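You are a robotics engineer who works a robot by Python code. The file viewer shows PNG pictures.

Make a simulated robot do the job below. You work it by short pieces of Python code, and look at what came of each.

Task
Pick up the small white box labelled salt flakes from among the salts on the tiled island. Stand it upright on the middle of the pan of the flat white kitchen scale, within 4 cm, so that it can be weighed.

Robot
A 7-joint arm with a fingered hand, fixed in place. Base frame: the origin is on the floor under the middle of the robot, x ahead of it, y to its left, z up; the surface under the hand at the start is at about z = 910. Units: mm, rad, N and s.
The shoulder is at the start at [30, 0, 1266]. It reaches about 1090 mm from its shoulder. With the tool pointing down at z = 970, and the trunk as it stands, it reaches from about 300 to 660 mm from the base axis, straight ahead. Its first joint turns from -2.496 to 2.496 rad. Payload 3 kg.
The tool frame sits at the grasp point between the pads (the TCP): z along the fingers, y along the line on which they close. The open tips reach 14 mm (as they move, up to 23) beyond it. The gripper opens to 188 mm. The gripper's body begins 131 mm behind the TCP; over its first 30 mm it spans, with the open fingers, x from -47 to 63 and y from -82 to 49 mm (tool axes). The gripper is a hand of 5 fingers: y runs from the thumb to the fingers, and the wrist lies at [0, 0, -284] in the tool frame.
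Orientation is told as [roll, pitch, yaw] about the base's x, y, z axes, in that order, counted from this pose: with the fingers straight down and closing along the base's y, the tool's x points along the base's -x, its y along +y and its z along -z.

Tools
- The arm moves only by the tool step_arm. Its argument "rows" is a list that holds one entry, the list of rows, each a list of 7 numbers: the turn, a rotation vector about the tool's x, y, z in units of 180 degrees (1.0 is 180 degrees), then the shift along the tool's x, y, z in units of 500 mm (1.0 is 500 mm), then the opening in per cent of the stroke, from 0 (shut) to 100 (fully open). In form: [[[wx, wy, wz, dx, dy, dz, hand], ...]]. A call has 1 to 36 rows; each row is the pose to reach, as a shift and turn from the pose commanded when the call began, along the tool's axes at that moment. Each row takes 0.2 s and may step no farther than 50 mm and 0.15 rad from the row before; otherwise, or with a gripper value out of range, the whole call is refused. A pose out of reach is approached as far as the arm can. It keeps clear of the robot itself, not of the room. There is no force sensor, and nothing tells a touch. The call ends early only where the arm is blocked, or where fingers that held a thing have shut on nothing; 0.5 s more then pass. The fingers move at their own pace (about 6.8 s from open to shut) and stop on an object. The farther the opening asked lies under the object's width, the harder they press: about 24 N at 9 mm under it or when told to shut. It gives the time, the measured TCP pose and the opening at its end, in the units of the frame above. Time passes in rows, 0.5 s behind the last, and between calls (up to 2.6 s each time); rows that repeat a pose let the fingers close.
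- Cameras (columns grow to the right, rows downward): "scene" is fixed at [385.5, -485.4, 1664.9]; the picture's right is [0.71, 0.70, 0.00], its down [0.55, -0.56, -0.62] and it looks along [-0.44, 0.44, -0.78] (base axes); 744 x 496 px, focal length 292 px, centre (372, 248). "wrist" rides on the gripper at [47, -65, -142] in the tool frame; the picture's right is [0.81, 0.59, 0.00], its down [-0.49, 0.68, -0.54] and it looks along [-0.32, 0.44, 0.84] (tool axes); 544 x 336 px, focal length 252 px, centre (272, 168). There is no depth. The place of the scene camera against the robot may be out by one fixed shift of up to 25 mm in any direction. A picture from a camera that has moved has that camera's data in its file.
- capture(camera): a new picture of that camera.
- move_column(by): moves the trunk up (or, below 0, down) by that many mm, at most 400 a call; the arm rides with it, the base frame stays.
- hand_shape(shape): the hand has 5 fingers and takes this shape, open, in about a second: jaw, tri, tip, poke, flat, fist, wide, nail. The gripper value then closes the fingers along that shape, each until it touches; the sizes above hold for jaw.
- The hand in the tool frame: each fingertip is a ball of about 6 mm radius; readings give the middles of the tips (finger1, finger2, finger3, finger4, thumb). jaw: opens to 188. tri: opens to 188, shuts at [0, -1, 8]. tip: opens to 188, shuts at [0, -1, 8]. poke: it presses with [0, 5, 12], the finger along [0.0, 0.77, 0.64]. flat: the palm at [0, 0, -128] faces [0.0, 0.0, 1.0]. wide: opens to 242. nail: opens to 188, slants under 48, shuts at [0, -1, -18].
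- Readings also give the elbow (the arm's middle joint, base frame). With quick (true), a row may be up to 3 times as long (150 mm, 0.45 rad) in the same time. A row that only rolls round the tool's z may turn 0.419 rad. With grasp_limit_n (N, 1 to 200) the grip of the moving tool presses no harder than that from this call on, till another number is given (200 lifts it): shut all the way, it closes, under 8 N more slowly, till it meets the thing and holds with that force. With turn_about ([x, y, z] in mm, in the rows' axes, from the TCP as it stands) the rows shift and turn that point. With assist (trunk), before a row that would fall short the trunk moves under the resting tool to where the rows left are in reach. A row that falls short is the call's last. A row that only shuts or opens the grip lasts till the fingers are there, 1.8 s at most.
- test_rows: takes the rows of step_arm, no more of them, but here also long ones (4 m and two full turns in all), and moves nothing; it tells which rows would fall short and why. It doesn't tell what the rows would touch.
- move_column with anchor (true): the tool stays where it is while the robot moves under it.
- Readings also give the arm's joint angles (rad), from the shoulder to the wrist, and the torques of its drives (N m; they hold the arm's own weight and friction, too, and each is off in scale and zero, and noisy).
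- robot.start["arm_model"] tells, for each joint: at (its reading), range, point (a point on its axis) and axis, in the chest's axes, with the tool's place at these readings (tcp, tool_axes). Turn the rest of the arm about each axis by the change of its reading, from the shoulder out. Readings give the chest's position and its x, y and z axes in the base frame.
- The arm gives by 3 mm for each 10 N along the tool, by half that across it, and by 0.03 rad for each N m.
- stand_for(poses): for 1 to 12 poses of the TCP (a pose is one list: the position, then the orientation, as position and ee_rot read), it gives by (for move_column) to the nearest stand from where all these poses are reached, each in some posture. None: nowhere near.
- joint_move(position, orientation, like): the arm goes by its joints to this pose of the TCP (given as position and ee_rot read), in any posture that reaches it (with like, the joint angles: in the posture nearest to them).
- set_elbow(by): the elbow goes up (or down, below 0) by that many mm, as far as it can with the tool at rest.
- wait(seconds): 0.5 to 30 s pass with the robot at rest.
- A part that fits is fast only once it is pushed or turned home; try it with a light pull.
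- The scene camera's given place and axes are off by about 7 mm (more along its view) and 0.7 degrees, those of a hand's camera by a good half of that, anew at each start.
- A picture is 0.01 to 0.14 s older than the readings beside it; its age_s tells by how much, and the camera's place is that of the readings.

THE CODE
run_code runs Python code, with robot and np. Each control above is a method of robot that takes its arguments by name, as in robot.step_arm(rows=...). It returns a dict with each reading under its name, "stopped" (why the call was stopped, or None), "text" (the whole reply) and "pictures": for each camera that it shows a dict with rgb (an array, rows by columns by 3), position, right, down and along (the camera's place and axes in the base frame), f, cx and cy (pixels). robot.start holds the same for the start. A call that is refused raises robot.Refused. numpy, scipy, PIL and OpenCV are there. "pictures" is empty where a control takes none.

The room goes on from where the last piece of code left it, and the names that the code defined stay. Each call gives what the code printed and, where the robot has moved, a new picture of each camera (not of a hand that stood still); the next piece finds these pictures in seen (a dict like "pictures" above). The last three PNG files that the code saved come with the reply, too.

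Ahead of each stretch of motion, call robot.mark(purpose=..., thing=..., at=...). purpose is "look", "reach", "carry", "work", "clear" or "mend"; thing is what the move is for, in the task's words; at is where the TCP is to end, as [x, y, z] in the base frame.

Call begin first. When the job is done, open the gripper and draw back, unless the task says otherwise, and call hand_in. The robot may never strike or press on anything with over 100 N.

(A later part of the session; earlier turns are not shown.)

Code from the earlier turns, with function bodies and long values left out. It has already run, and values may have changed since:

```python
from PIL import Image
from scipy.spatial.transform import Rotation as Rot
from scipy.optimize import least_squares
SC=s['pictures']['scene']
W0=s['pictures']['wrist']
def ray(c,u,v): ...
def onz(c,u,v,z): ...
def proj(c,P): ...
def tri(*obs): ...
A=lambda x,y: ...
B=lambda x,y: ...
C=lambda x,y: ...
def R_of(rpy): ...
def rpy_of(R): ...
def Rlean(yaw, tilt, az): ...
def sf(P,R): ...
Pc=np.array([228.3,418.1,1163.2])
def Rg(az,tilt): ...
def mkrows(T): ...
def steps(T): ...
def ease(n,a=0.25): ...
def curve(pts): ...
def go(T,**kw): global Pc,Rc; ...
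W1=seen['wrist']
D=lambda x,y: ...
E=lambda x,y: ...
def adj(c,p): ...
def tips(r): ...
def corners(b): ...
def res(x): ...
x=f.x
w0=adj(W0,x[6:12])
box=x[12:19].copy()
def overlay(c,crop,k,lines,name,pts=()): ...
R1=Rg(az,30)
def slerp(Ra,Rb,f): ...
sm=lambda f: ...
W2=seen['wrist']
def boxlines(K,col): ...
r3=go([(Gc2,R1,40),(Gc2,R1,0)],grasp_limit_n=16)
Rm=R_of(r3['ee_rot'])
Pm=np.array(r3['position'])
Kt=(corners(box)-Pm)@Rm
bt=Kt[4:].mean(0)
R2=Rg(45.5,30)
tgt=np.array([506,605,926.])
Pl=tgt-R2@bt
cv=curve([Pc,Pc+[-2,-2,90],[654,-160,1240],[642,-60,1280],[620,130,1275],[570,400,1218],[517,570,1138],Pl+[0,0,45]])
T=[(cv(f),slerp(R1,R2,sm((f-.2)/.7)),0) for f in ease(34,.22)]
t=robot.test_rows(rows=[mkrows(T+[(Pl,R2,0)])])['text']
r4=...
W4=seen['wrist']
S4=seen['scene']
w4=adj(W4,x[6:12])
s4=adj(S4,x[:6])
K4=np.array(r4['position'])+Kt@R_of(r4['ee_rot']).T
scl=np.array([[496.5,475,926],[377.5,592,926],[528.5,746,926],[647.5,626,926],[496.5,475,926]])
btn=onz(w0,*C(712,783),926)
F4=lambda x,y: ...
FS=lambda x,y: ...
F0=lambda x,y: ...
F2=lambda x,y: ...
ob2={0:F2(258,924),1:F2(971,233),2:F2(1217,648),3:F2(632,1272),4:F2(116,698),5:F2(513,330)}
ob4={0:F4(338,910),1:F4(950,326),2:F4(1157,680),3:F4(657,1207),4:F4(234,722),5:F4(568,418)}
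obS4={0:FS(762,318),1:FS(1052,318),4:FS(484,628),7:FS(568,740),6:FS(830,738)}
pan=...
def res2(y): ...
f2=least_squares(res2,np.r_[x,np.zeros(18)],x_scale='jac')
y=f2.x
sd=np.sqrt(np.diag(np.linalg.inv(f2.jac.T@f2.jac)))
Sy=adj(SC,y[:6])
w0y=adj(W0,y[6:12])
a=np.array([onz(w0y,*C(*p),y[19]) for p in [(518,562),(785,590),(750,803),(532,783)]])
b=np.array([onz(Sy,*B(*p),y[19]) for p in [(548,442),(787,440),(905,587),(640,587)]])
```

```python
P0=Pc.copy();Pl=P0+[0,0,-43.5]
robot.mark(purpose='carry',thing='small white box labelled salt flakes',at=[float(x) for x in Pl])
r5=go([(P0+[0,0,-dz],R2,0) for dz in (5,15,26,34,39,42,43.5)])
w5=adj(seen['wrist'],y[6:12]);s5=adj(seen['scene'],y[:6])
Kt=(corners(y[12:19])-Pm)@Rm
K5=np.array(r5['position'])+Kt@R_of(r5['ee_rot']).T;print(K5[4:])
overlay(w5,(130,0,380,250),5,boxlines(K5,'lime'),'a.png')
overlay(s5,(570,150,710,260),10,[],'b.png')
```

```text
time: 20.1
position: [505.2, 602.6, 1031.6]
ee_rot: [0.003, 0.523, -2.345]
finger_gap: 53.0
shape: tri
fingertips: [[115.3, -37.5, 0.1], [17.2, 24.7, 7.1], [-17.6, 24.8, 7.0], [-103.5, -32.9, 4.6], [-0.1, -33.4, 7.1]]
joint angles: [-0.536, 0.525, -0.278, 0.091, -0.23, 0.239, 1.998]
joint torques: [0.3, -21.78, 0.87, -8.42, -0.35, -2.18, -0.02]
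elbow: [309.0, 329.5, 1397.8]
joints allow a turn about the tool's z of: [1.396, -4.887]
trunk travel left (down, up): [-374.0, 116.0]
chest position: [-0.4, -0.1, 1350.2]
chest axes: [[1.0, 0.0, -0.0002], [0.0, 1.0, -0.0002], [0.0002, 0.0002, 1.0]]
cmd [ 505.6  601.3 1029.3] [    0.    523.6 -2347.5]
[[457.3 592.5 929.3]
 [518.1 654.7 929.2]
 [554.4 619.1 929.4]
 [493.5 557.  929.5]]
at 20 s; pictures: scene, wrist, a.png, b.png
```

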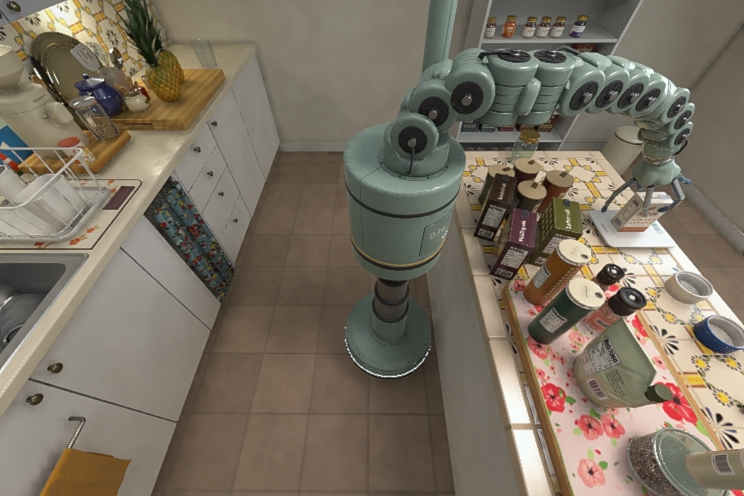

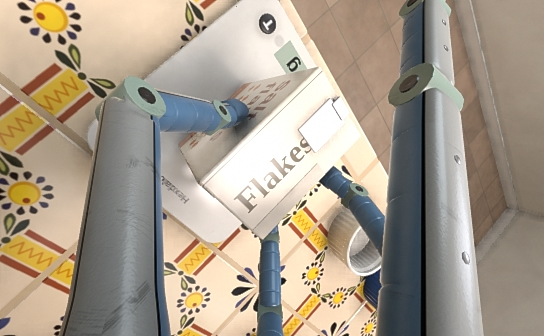

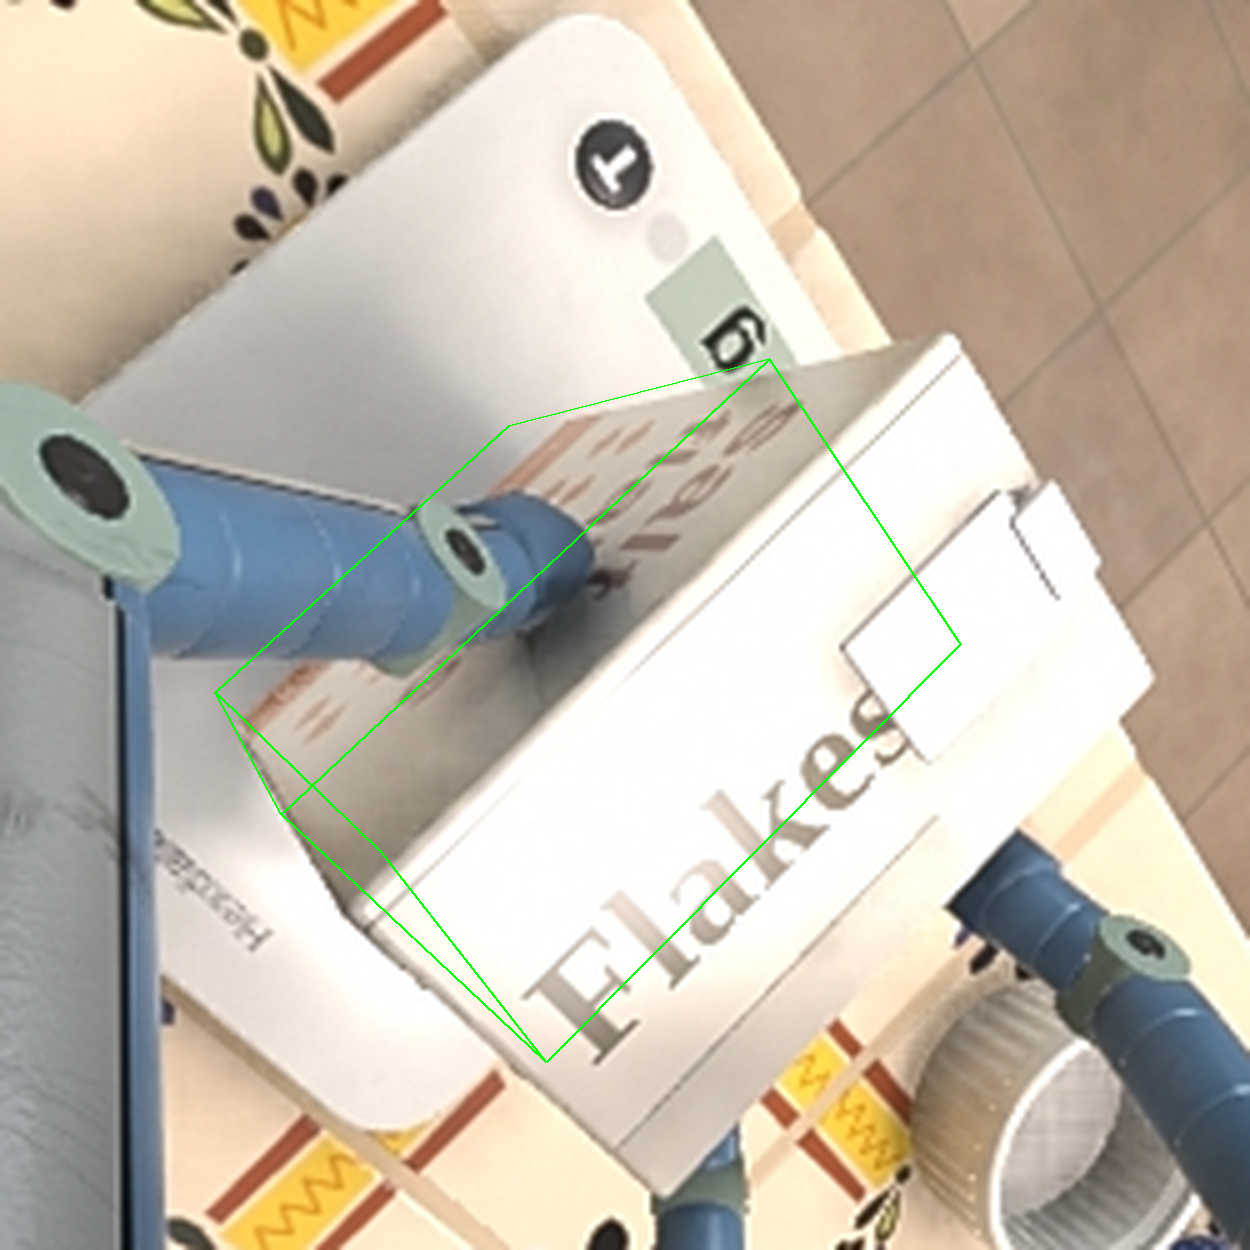

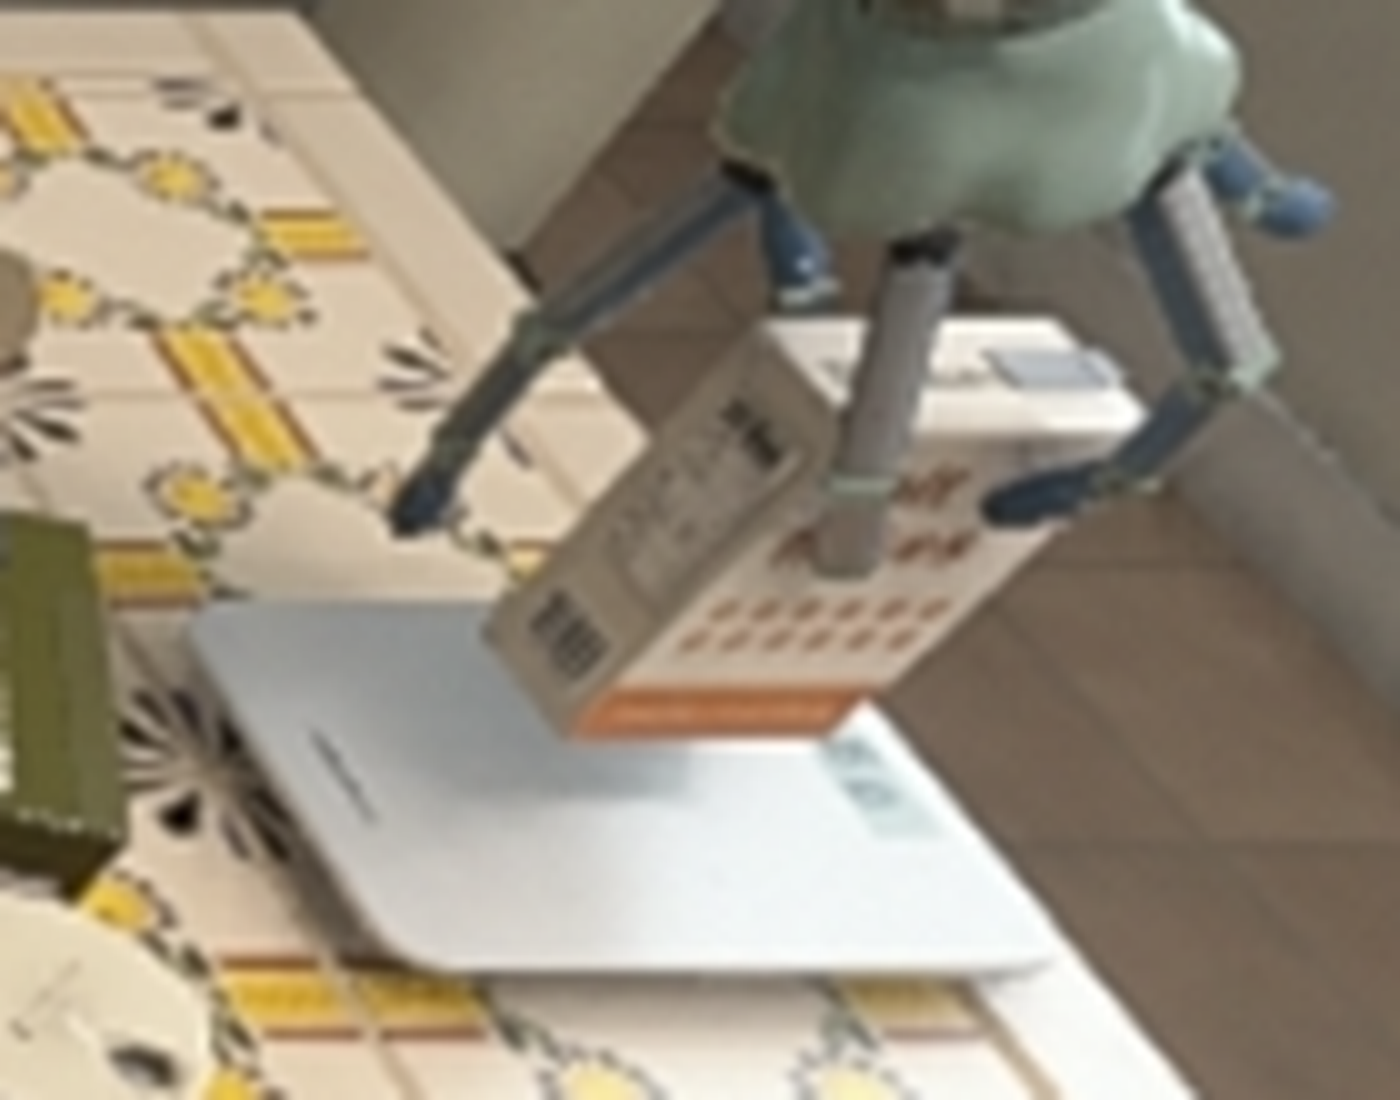

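```python
W5=seen['wrist'];S5=seen['scene'];w5=adj(W5,y[6:12]);s5=adj(S5,y[:6])
overlay(w5,(130,0,380,250),5,[],'a.png')
overlay(s5,(570,150,710,260),10,[],'b.png')
print(W5['position']-W4['position'])
```

```text
[ -0.9   1.1 -39.6]
at 20 s; pictures: a.png, b.png
```

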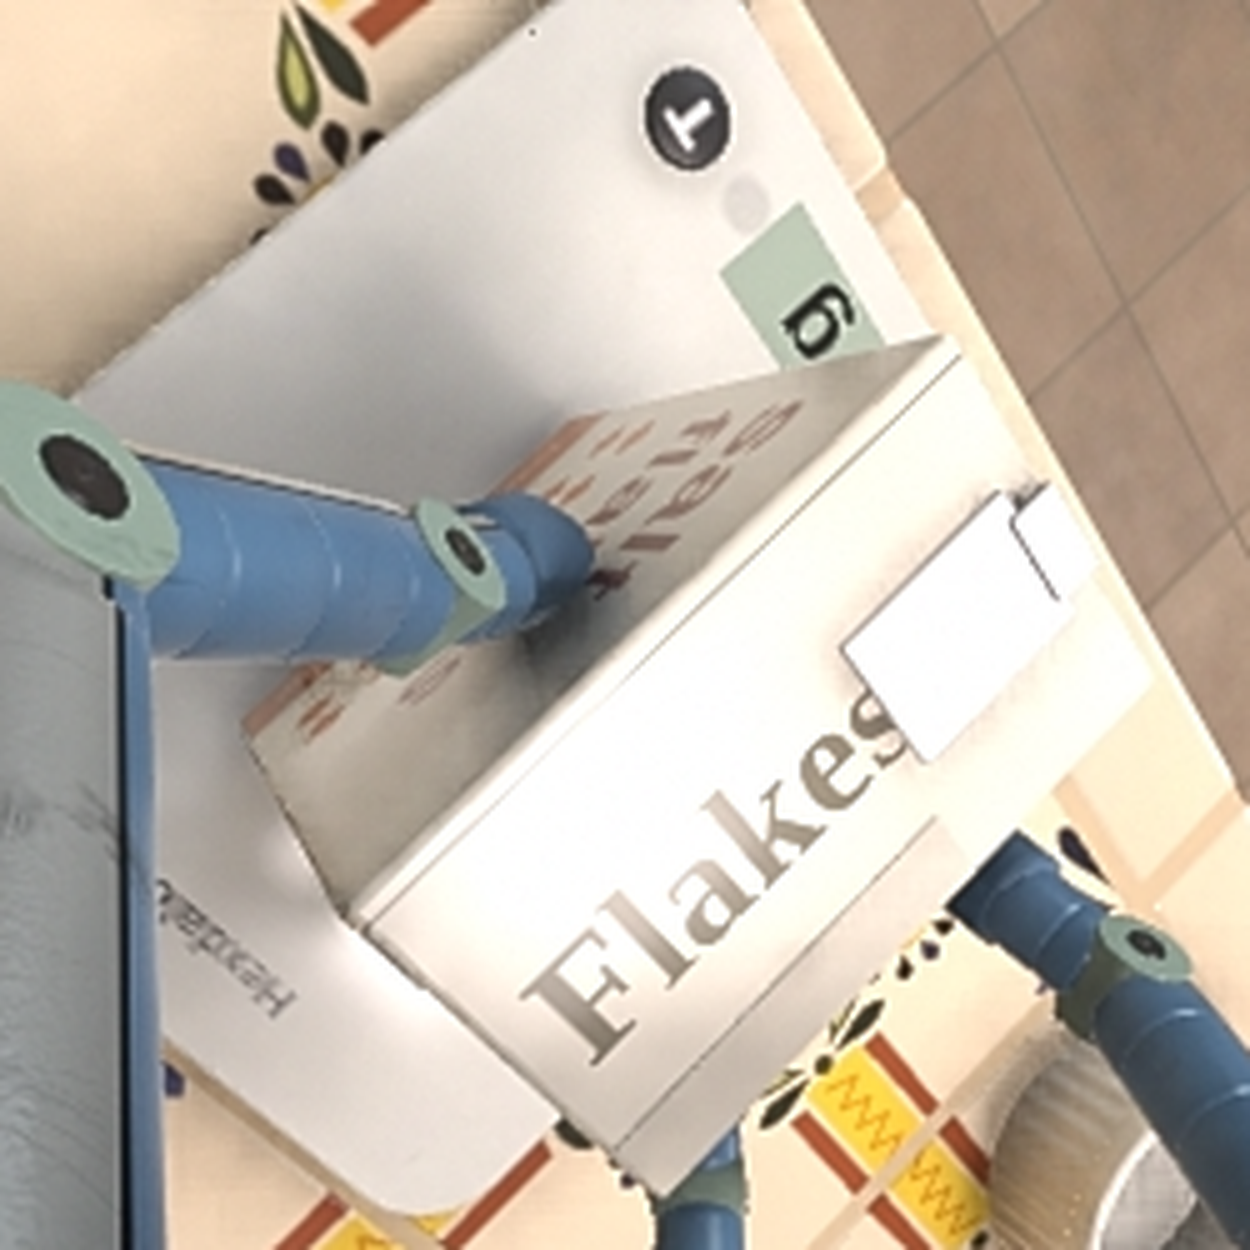

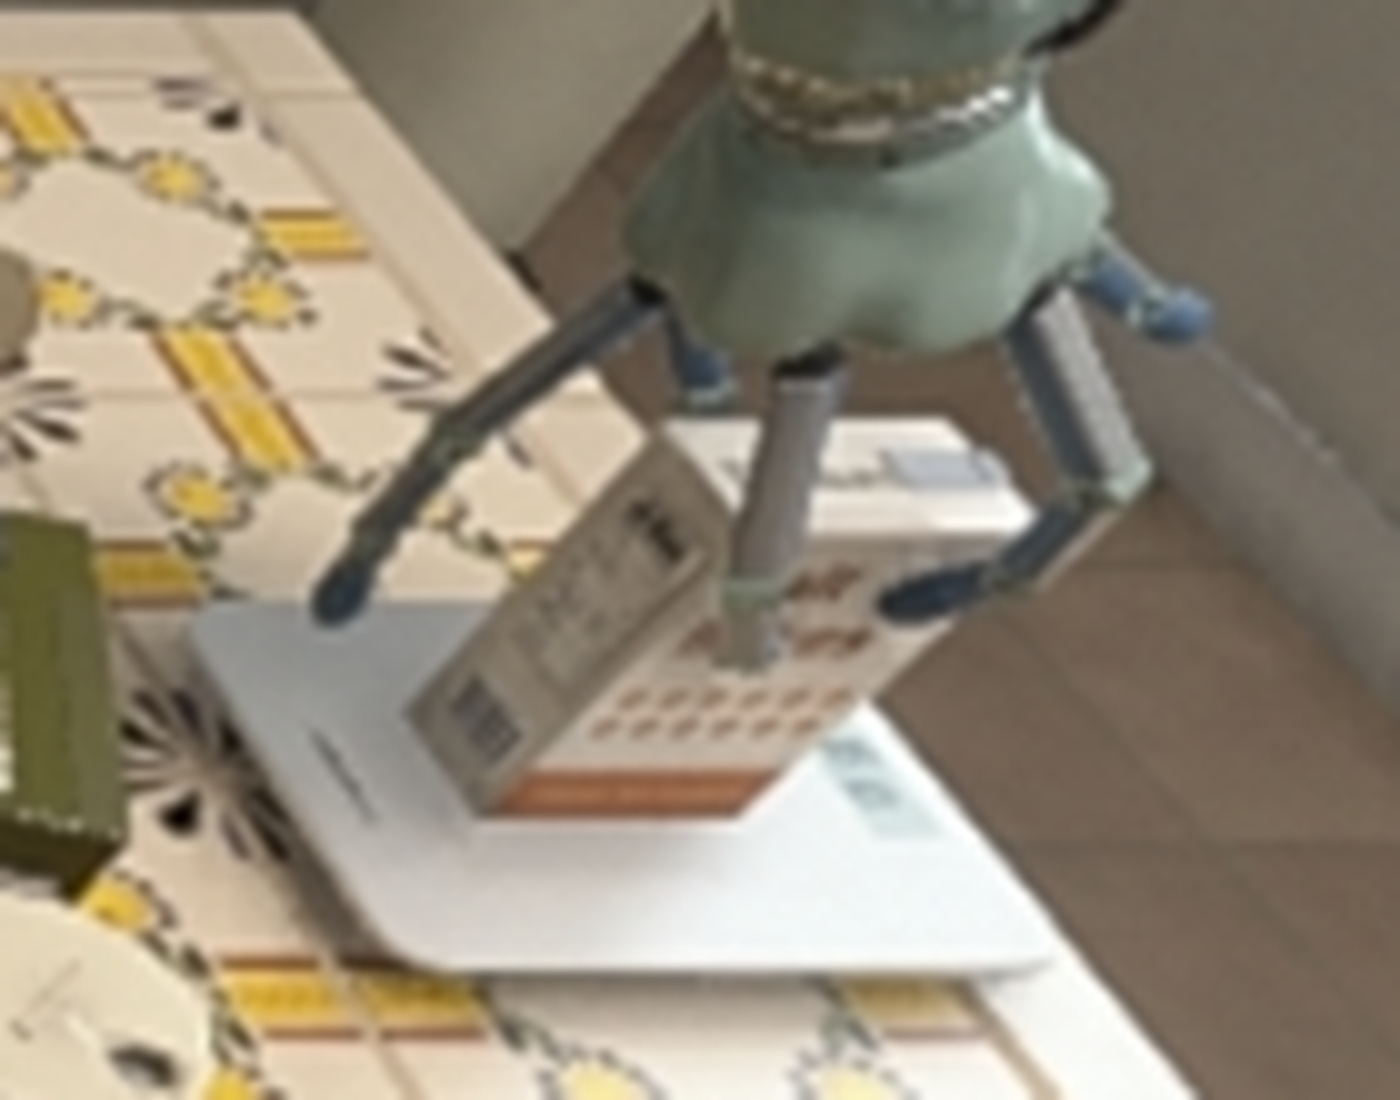

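```python
P0=Pc.copy();Pl=P0+[0,0,-3.5]
robot.mark(purpose='carry',thing='small white box labelled salt flakes',at=[float(x) for x in Pl])
r6=go([(P0+[0,0,-dz],R2,0) for dz in (2,3.5)])
w6=adj(robot.capture(camera='wrist')['pictures']['wrist'],y[6:12]);s6=adj(robot.capture(camera='scene')['pictures']['scene'],y[:6])
K6=np.array(r6['position'])+Kt@R_of(r6['ee_rot']).T;print(K6[4:])
overlay(w6,(130,0,380,250),5,boxlines(K6,'lime'),'a.png')
overlay(s6,(570,150,710,260),10,[],'b.png')
```

```text
time: 21.1
position: [506.8, 602.6, 1030.2]
ee_rot: [0.002, 0.525, -2.346]
finger_gap: 53.2
shape: tri
fingertips: [[115.3, -37.5, 0.1], [17.2, 24.7, 7.1], [-17.6, 24.8, 7.0], [-103.5, -32.9, 4.6], [-0.1, -33.4, 7.1]]
joint angles: [-0.536, 0.527, -0.276, 0.093, -0.232, 0.234, 2.002]
joint torques: [0.05, -9.79, -0.46, 1.64, 0.19, 1.58, 0.03]
elbow: [305.7, 327.6, 1396.2]
joints allow a turn about the tool's z of: [1.396, -4.887]
trunk travel left (down, up): [-374.0, 116.0]
chest position: [-0.6, -0.4, 1350.2]
chest axes: [[1.0, 0.0, 0.0], [0.0, 1.0, 0.0001], [0.0, -0.0001, 1.0]]
cmd [ 505.6  601.3 1025.8] [    0.    523.6 -2347.5]
[[458.9 592.7 927.9]
 [519.8 654.9 928. ]
 [556.1 619.3 928.1]
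 [495.2 557.2 928. ]]
at 21 s; pictures: scene, wrist, a.png, b.png
```

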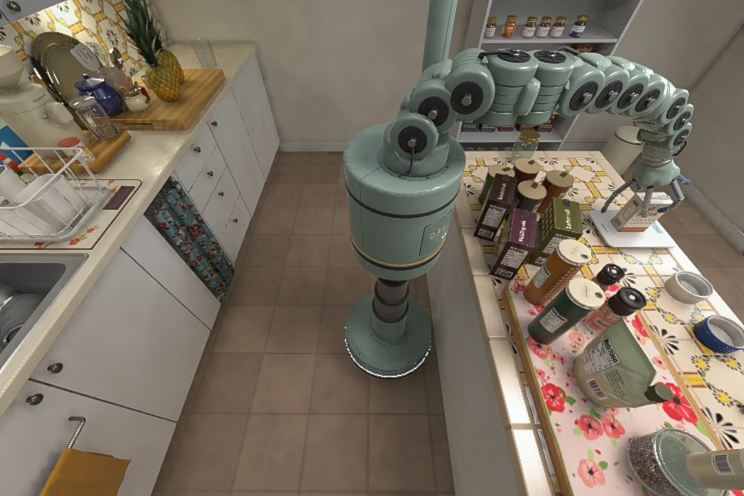

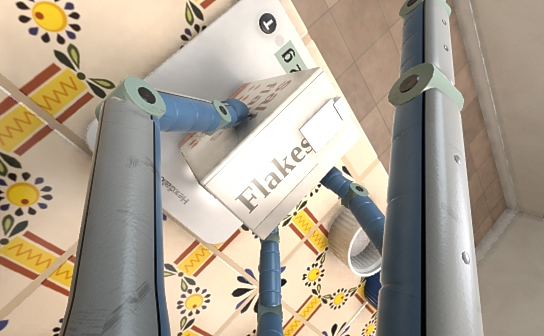

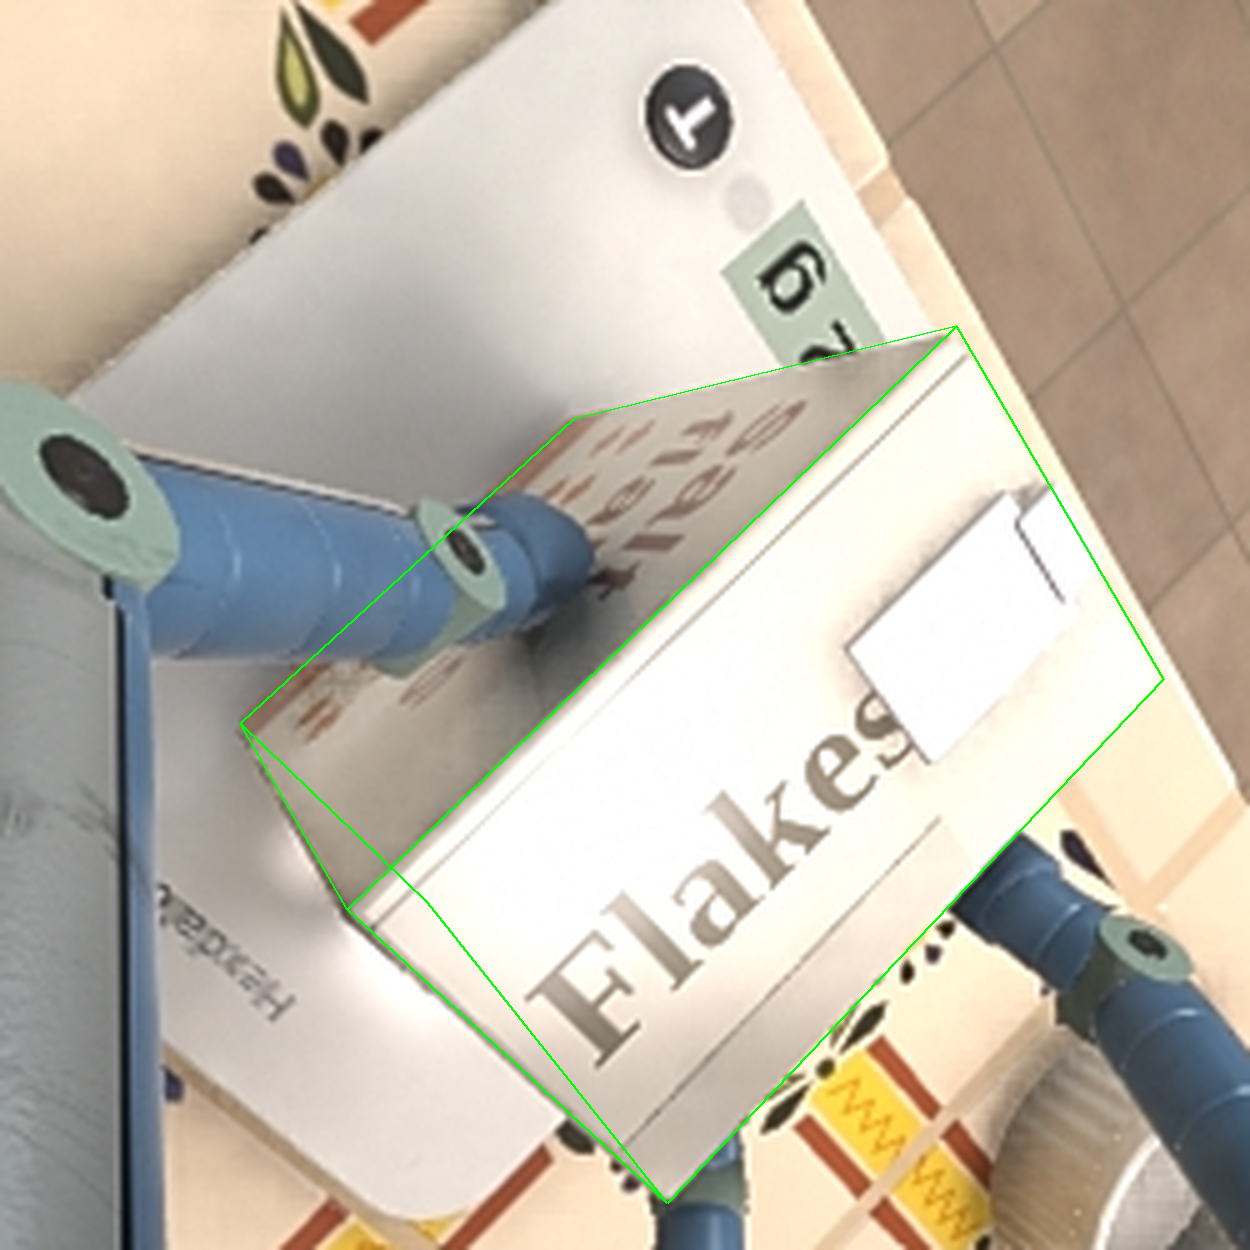

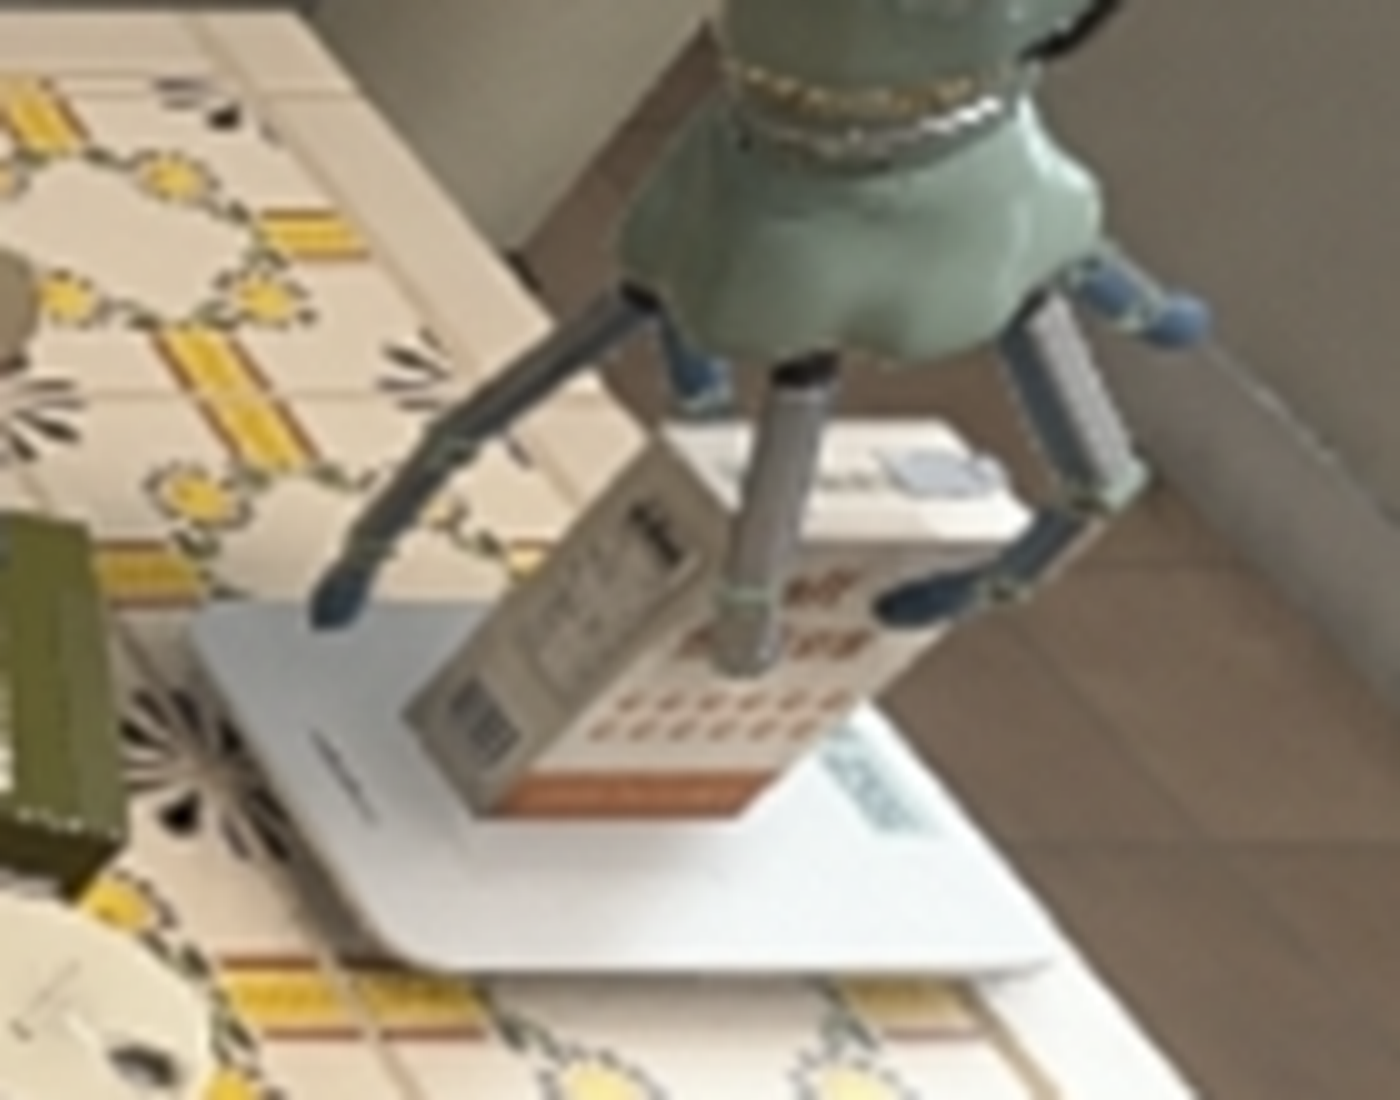

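```python
cyl=tri((Sy,*B(440,312)),(w0y,*C(898,521)))[0];print('nearest tub top',cyl)
P0=Pc.copy();End=P0+[-22,-24,160]
cv=curve([P0,P0+[-3,-3,70],End])
T=[(P0,R2,47)]+[(cv(f),Rg(45.5,30+4*sm((f-.3)/.7)),47+13*f) for f in ease(9,.35)]
f4=np.array([t[0]+t[1]@np.array([-139,-45,-18]) for t in T]);cl=np.linalg.norm(f4[:,:2]-cyl[:2],axis=1);print(np.c_[cl,f4[:,2]])
t=robot.test_rows(rows=[mkrows(T)])['text'];print(t)
if t.startswith('every row') and np.all((cl>65)|(f4[:,2]>cyl[2]+25)):
    robot.mark(purpose='clear',thing='small white box labelled salt flakes',at=[float(x) for x in End])
    r7=go(T)
```

```text
nearest tub top [ 256.4  519.9 1040.6]
[[ 128.1  971.9]
 [ 128.1  975.5]
 [ 127.9  989. ]
 [ 126.8 1013.2]
 [ 125.1 1039.9]
 [ 122.4 1064.4]
 [ 117.6 1087.6]
 [ 111.9 1108.1]
 [ 108.3 1119.9]
 [ 107.3 1123. ]]
every row is in reach
fingertips at the last pose, as now bent (base frame): [[524.0, 672.0, 1251.0], [515.0, 574.0, 1191.0], [494.0, 553.0, 1171.0], [402.0, 542.0, 1125.0], [463.0, 604.0, 1181.0]]
time: 24.6
position: [483.6, 578.8, 1187.1]
ee_rot: [-0.001, 0.593, -2.347]
finger_gap: 112.0
shape: tri
fingertips: [[138.5, -45.6, -17.3], [36.7, 49.9, 6.7], [-36.2, 49.8, 6.9], [-138.4, -45.1, -18.2], [-0.1, -61.8, 8.1]]
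joint angles: [-0.394, 0.335, -0.415, 0.201, 0.265, 0.209, 1.859]
joint torques: [-0.33, -13.77, 4.86, -3.18, -0.21, -0.59, 0.07]
elbow: [254.1, 299.4, 1539.0]
joints allow a turn about the tool's z of: [1.047, -5.061]
trunk travel left (down, up): [-374.0, 116.0]
chest position: [-0.6, -0.4, 1350.2]
chest axes: [[1.0, 0.0, 0.0], [0.0, 1.0, 0.0001], [0.0, -0.0001, 1.0]]
cmd [ 483.6  577.3 1185.8] [   -0.    593.4 -2347.5]
at 25 s; pictures: scene, wrist
```

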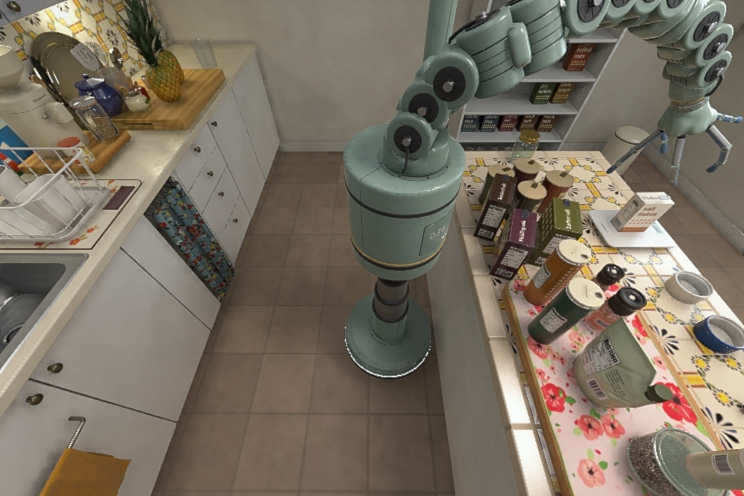

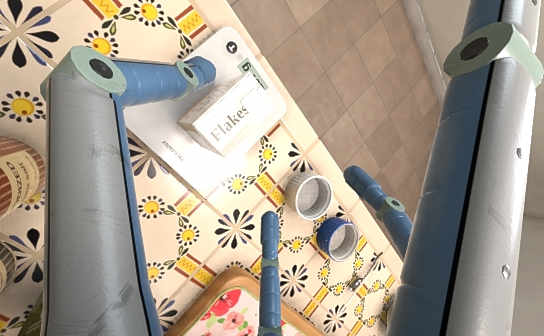

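```python
s7=adj(seen['scene'],y[:6]);w7=adj(seen['wrist'],y[6:12])
overlay(s7,(570,170,710,260),10,boxlines(K6,'lime')+[(K6[[7,6,2]],'lime'),(scl,'red')],'a.png')
overlay(w7,(110,10,320,210),6,boxlines(K6,'lime')+[(scl,'red')],'b.png')
print('offset from pan middle',np.linalg.norm(K6[4:].mean(0)[:2]-scl[:4].mean(0)[:2]))
a=SC['rgb'][120:,440:].astype(int);b=seen['scene']['rgb'][120:,440:].astype(int)
Image.fromarray(np.hstack([a,b,np.clip(abs(a-b)*3,0,255)]).astype('uint8')).resize((1824,752),Image.LANCZOS).save('c.png')
```

```text
offset from pan middle 6.228651647923065
at 25 s; pictures: a.png, b.png, c.png
```

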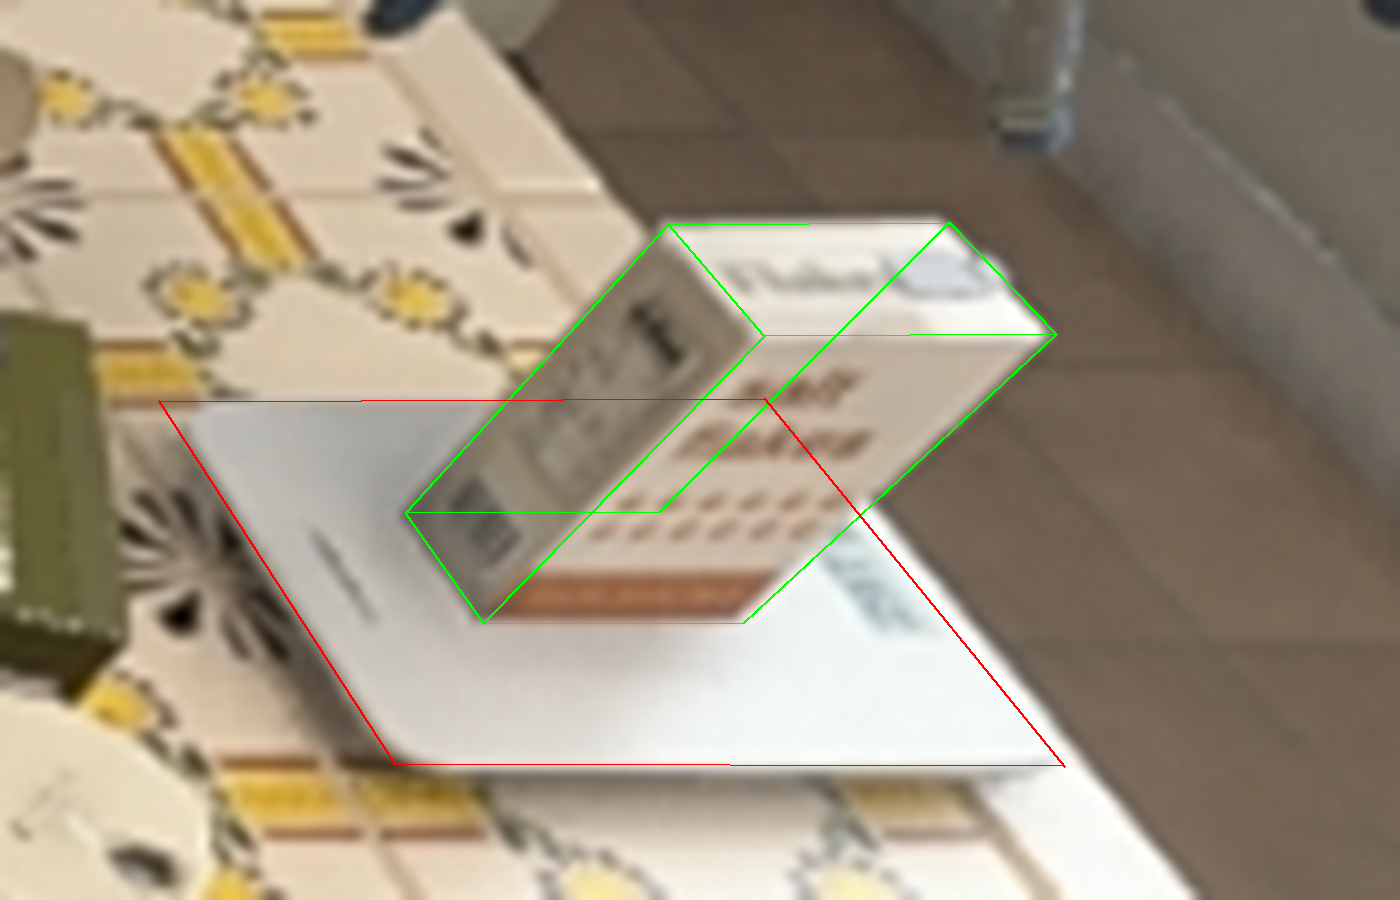

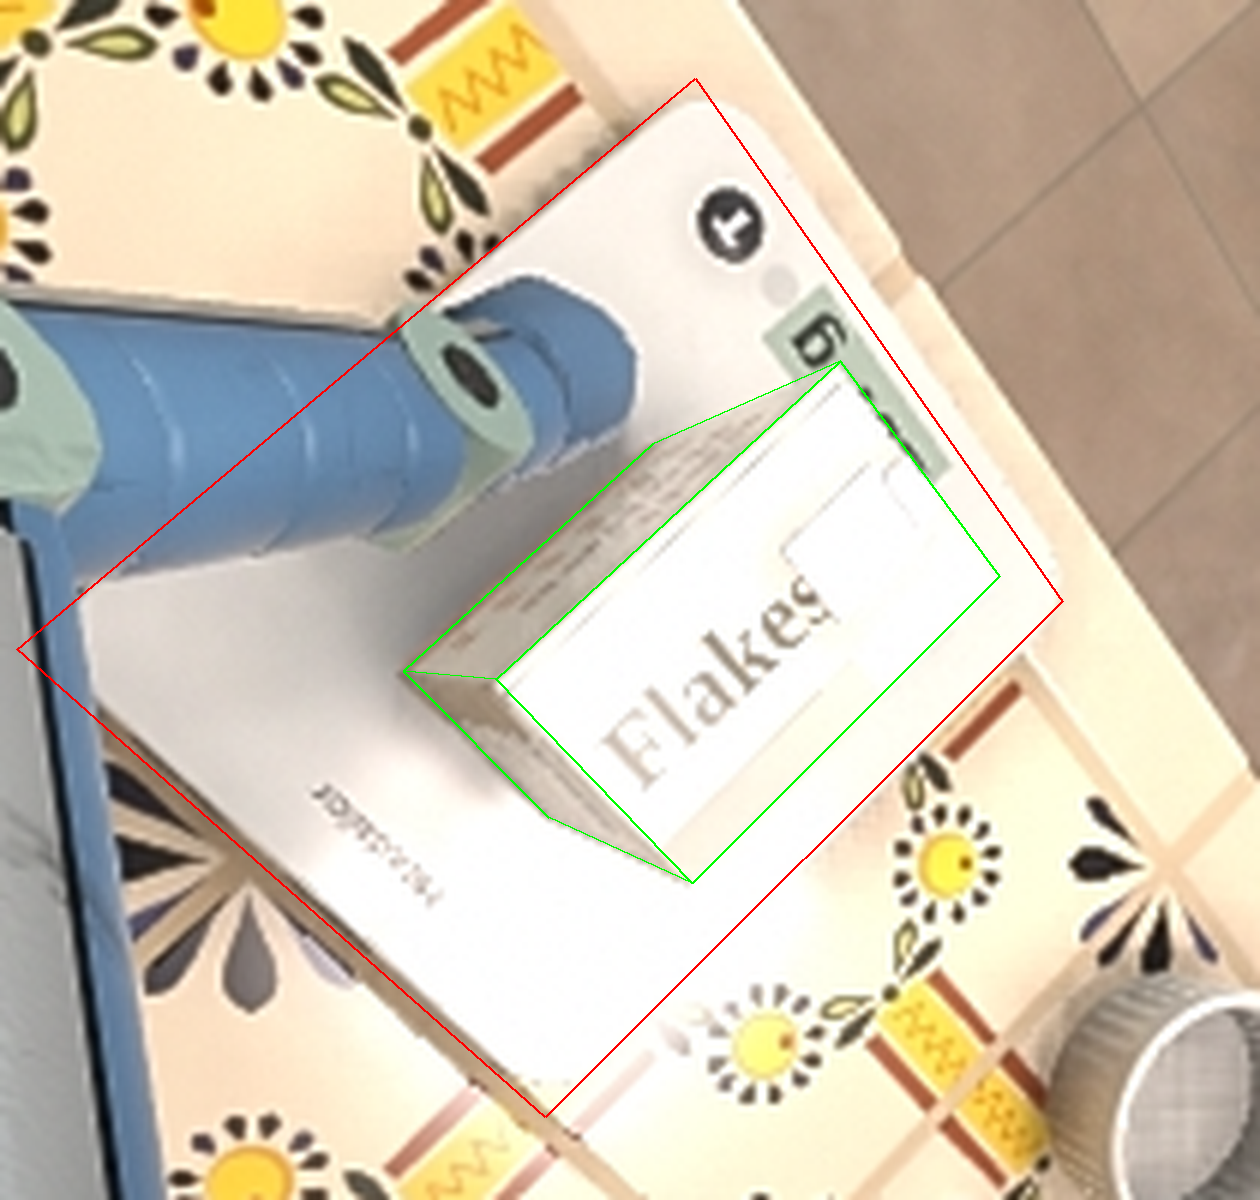

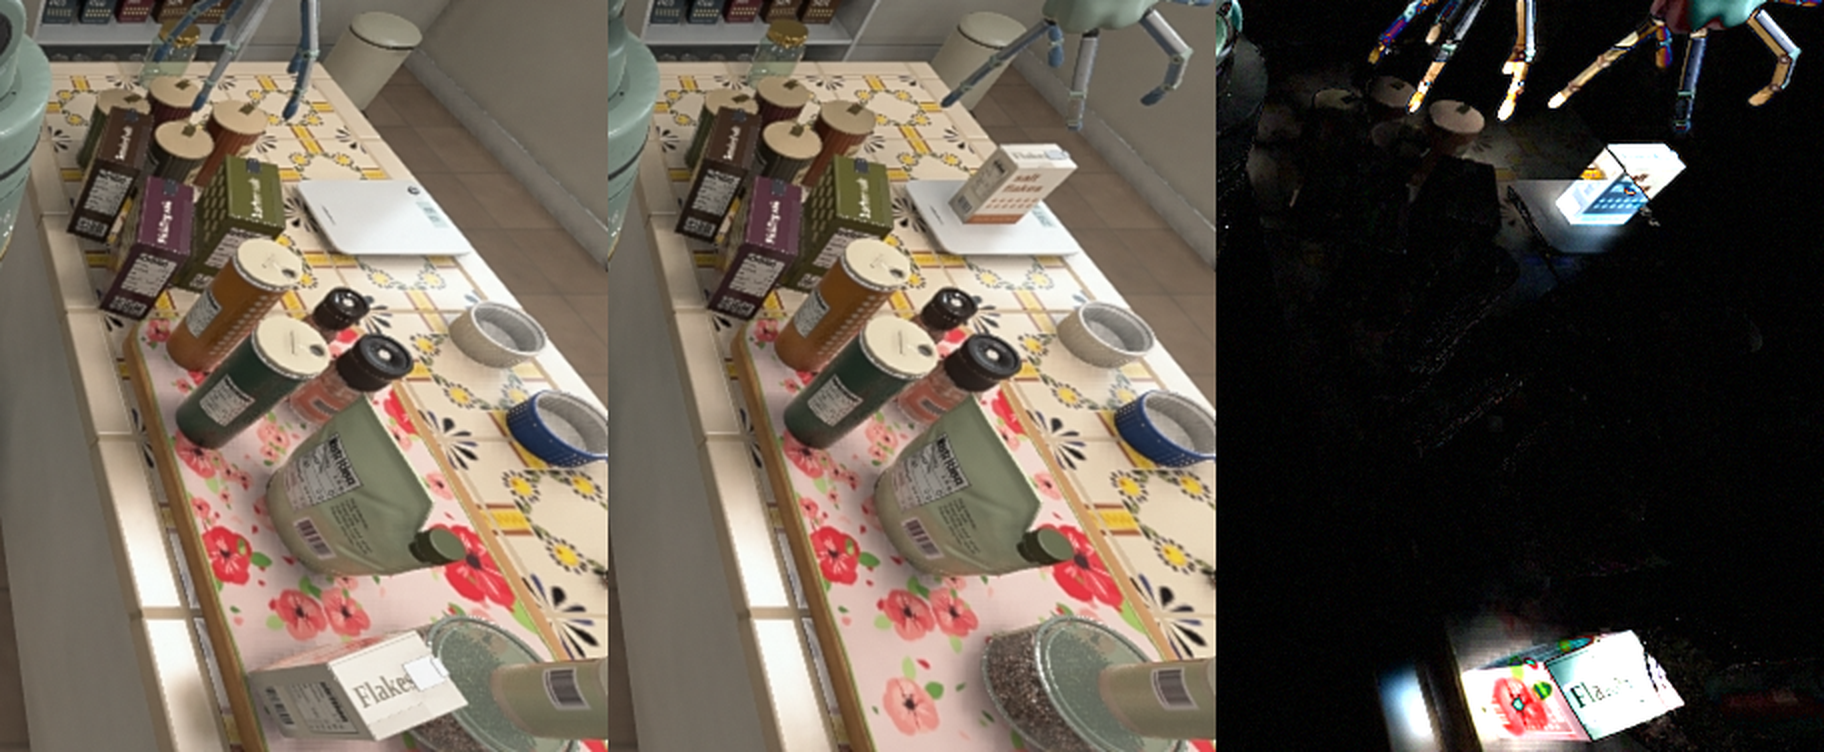

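Request:
hand_in()

```text
Handed in.
```

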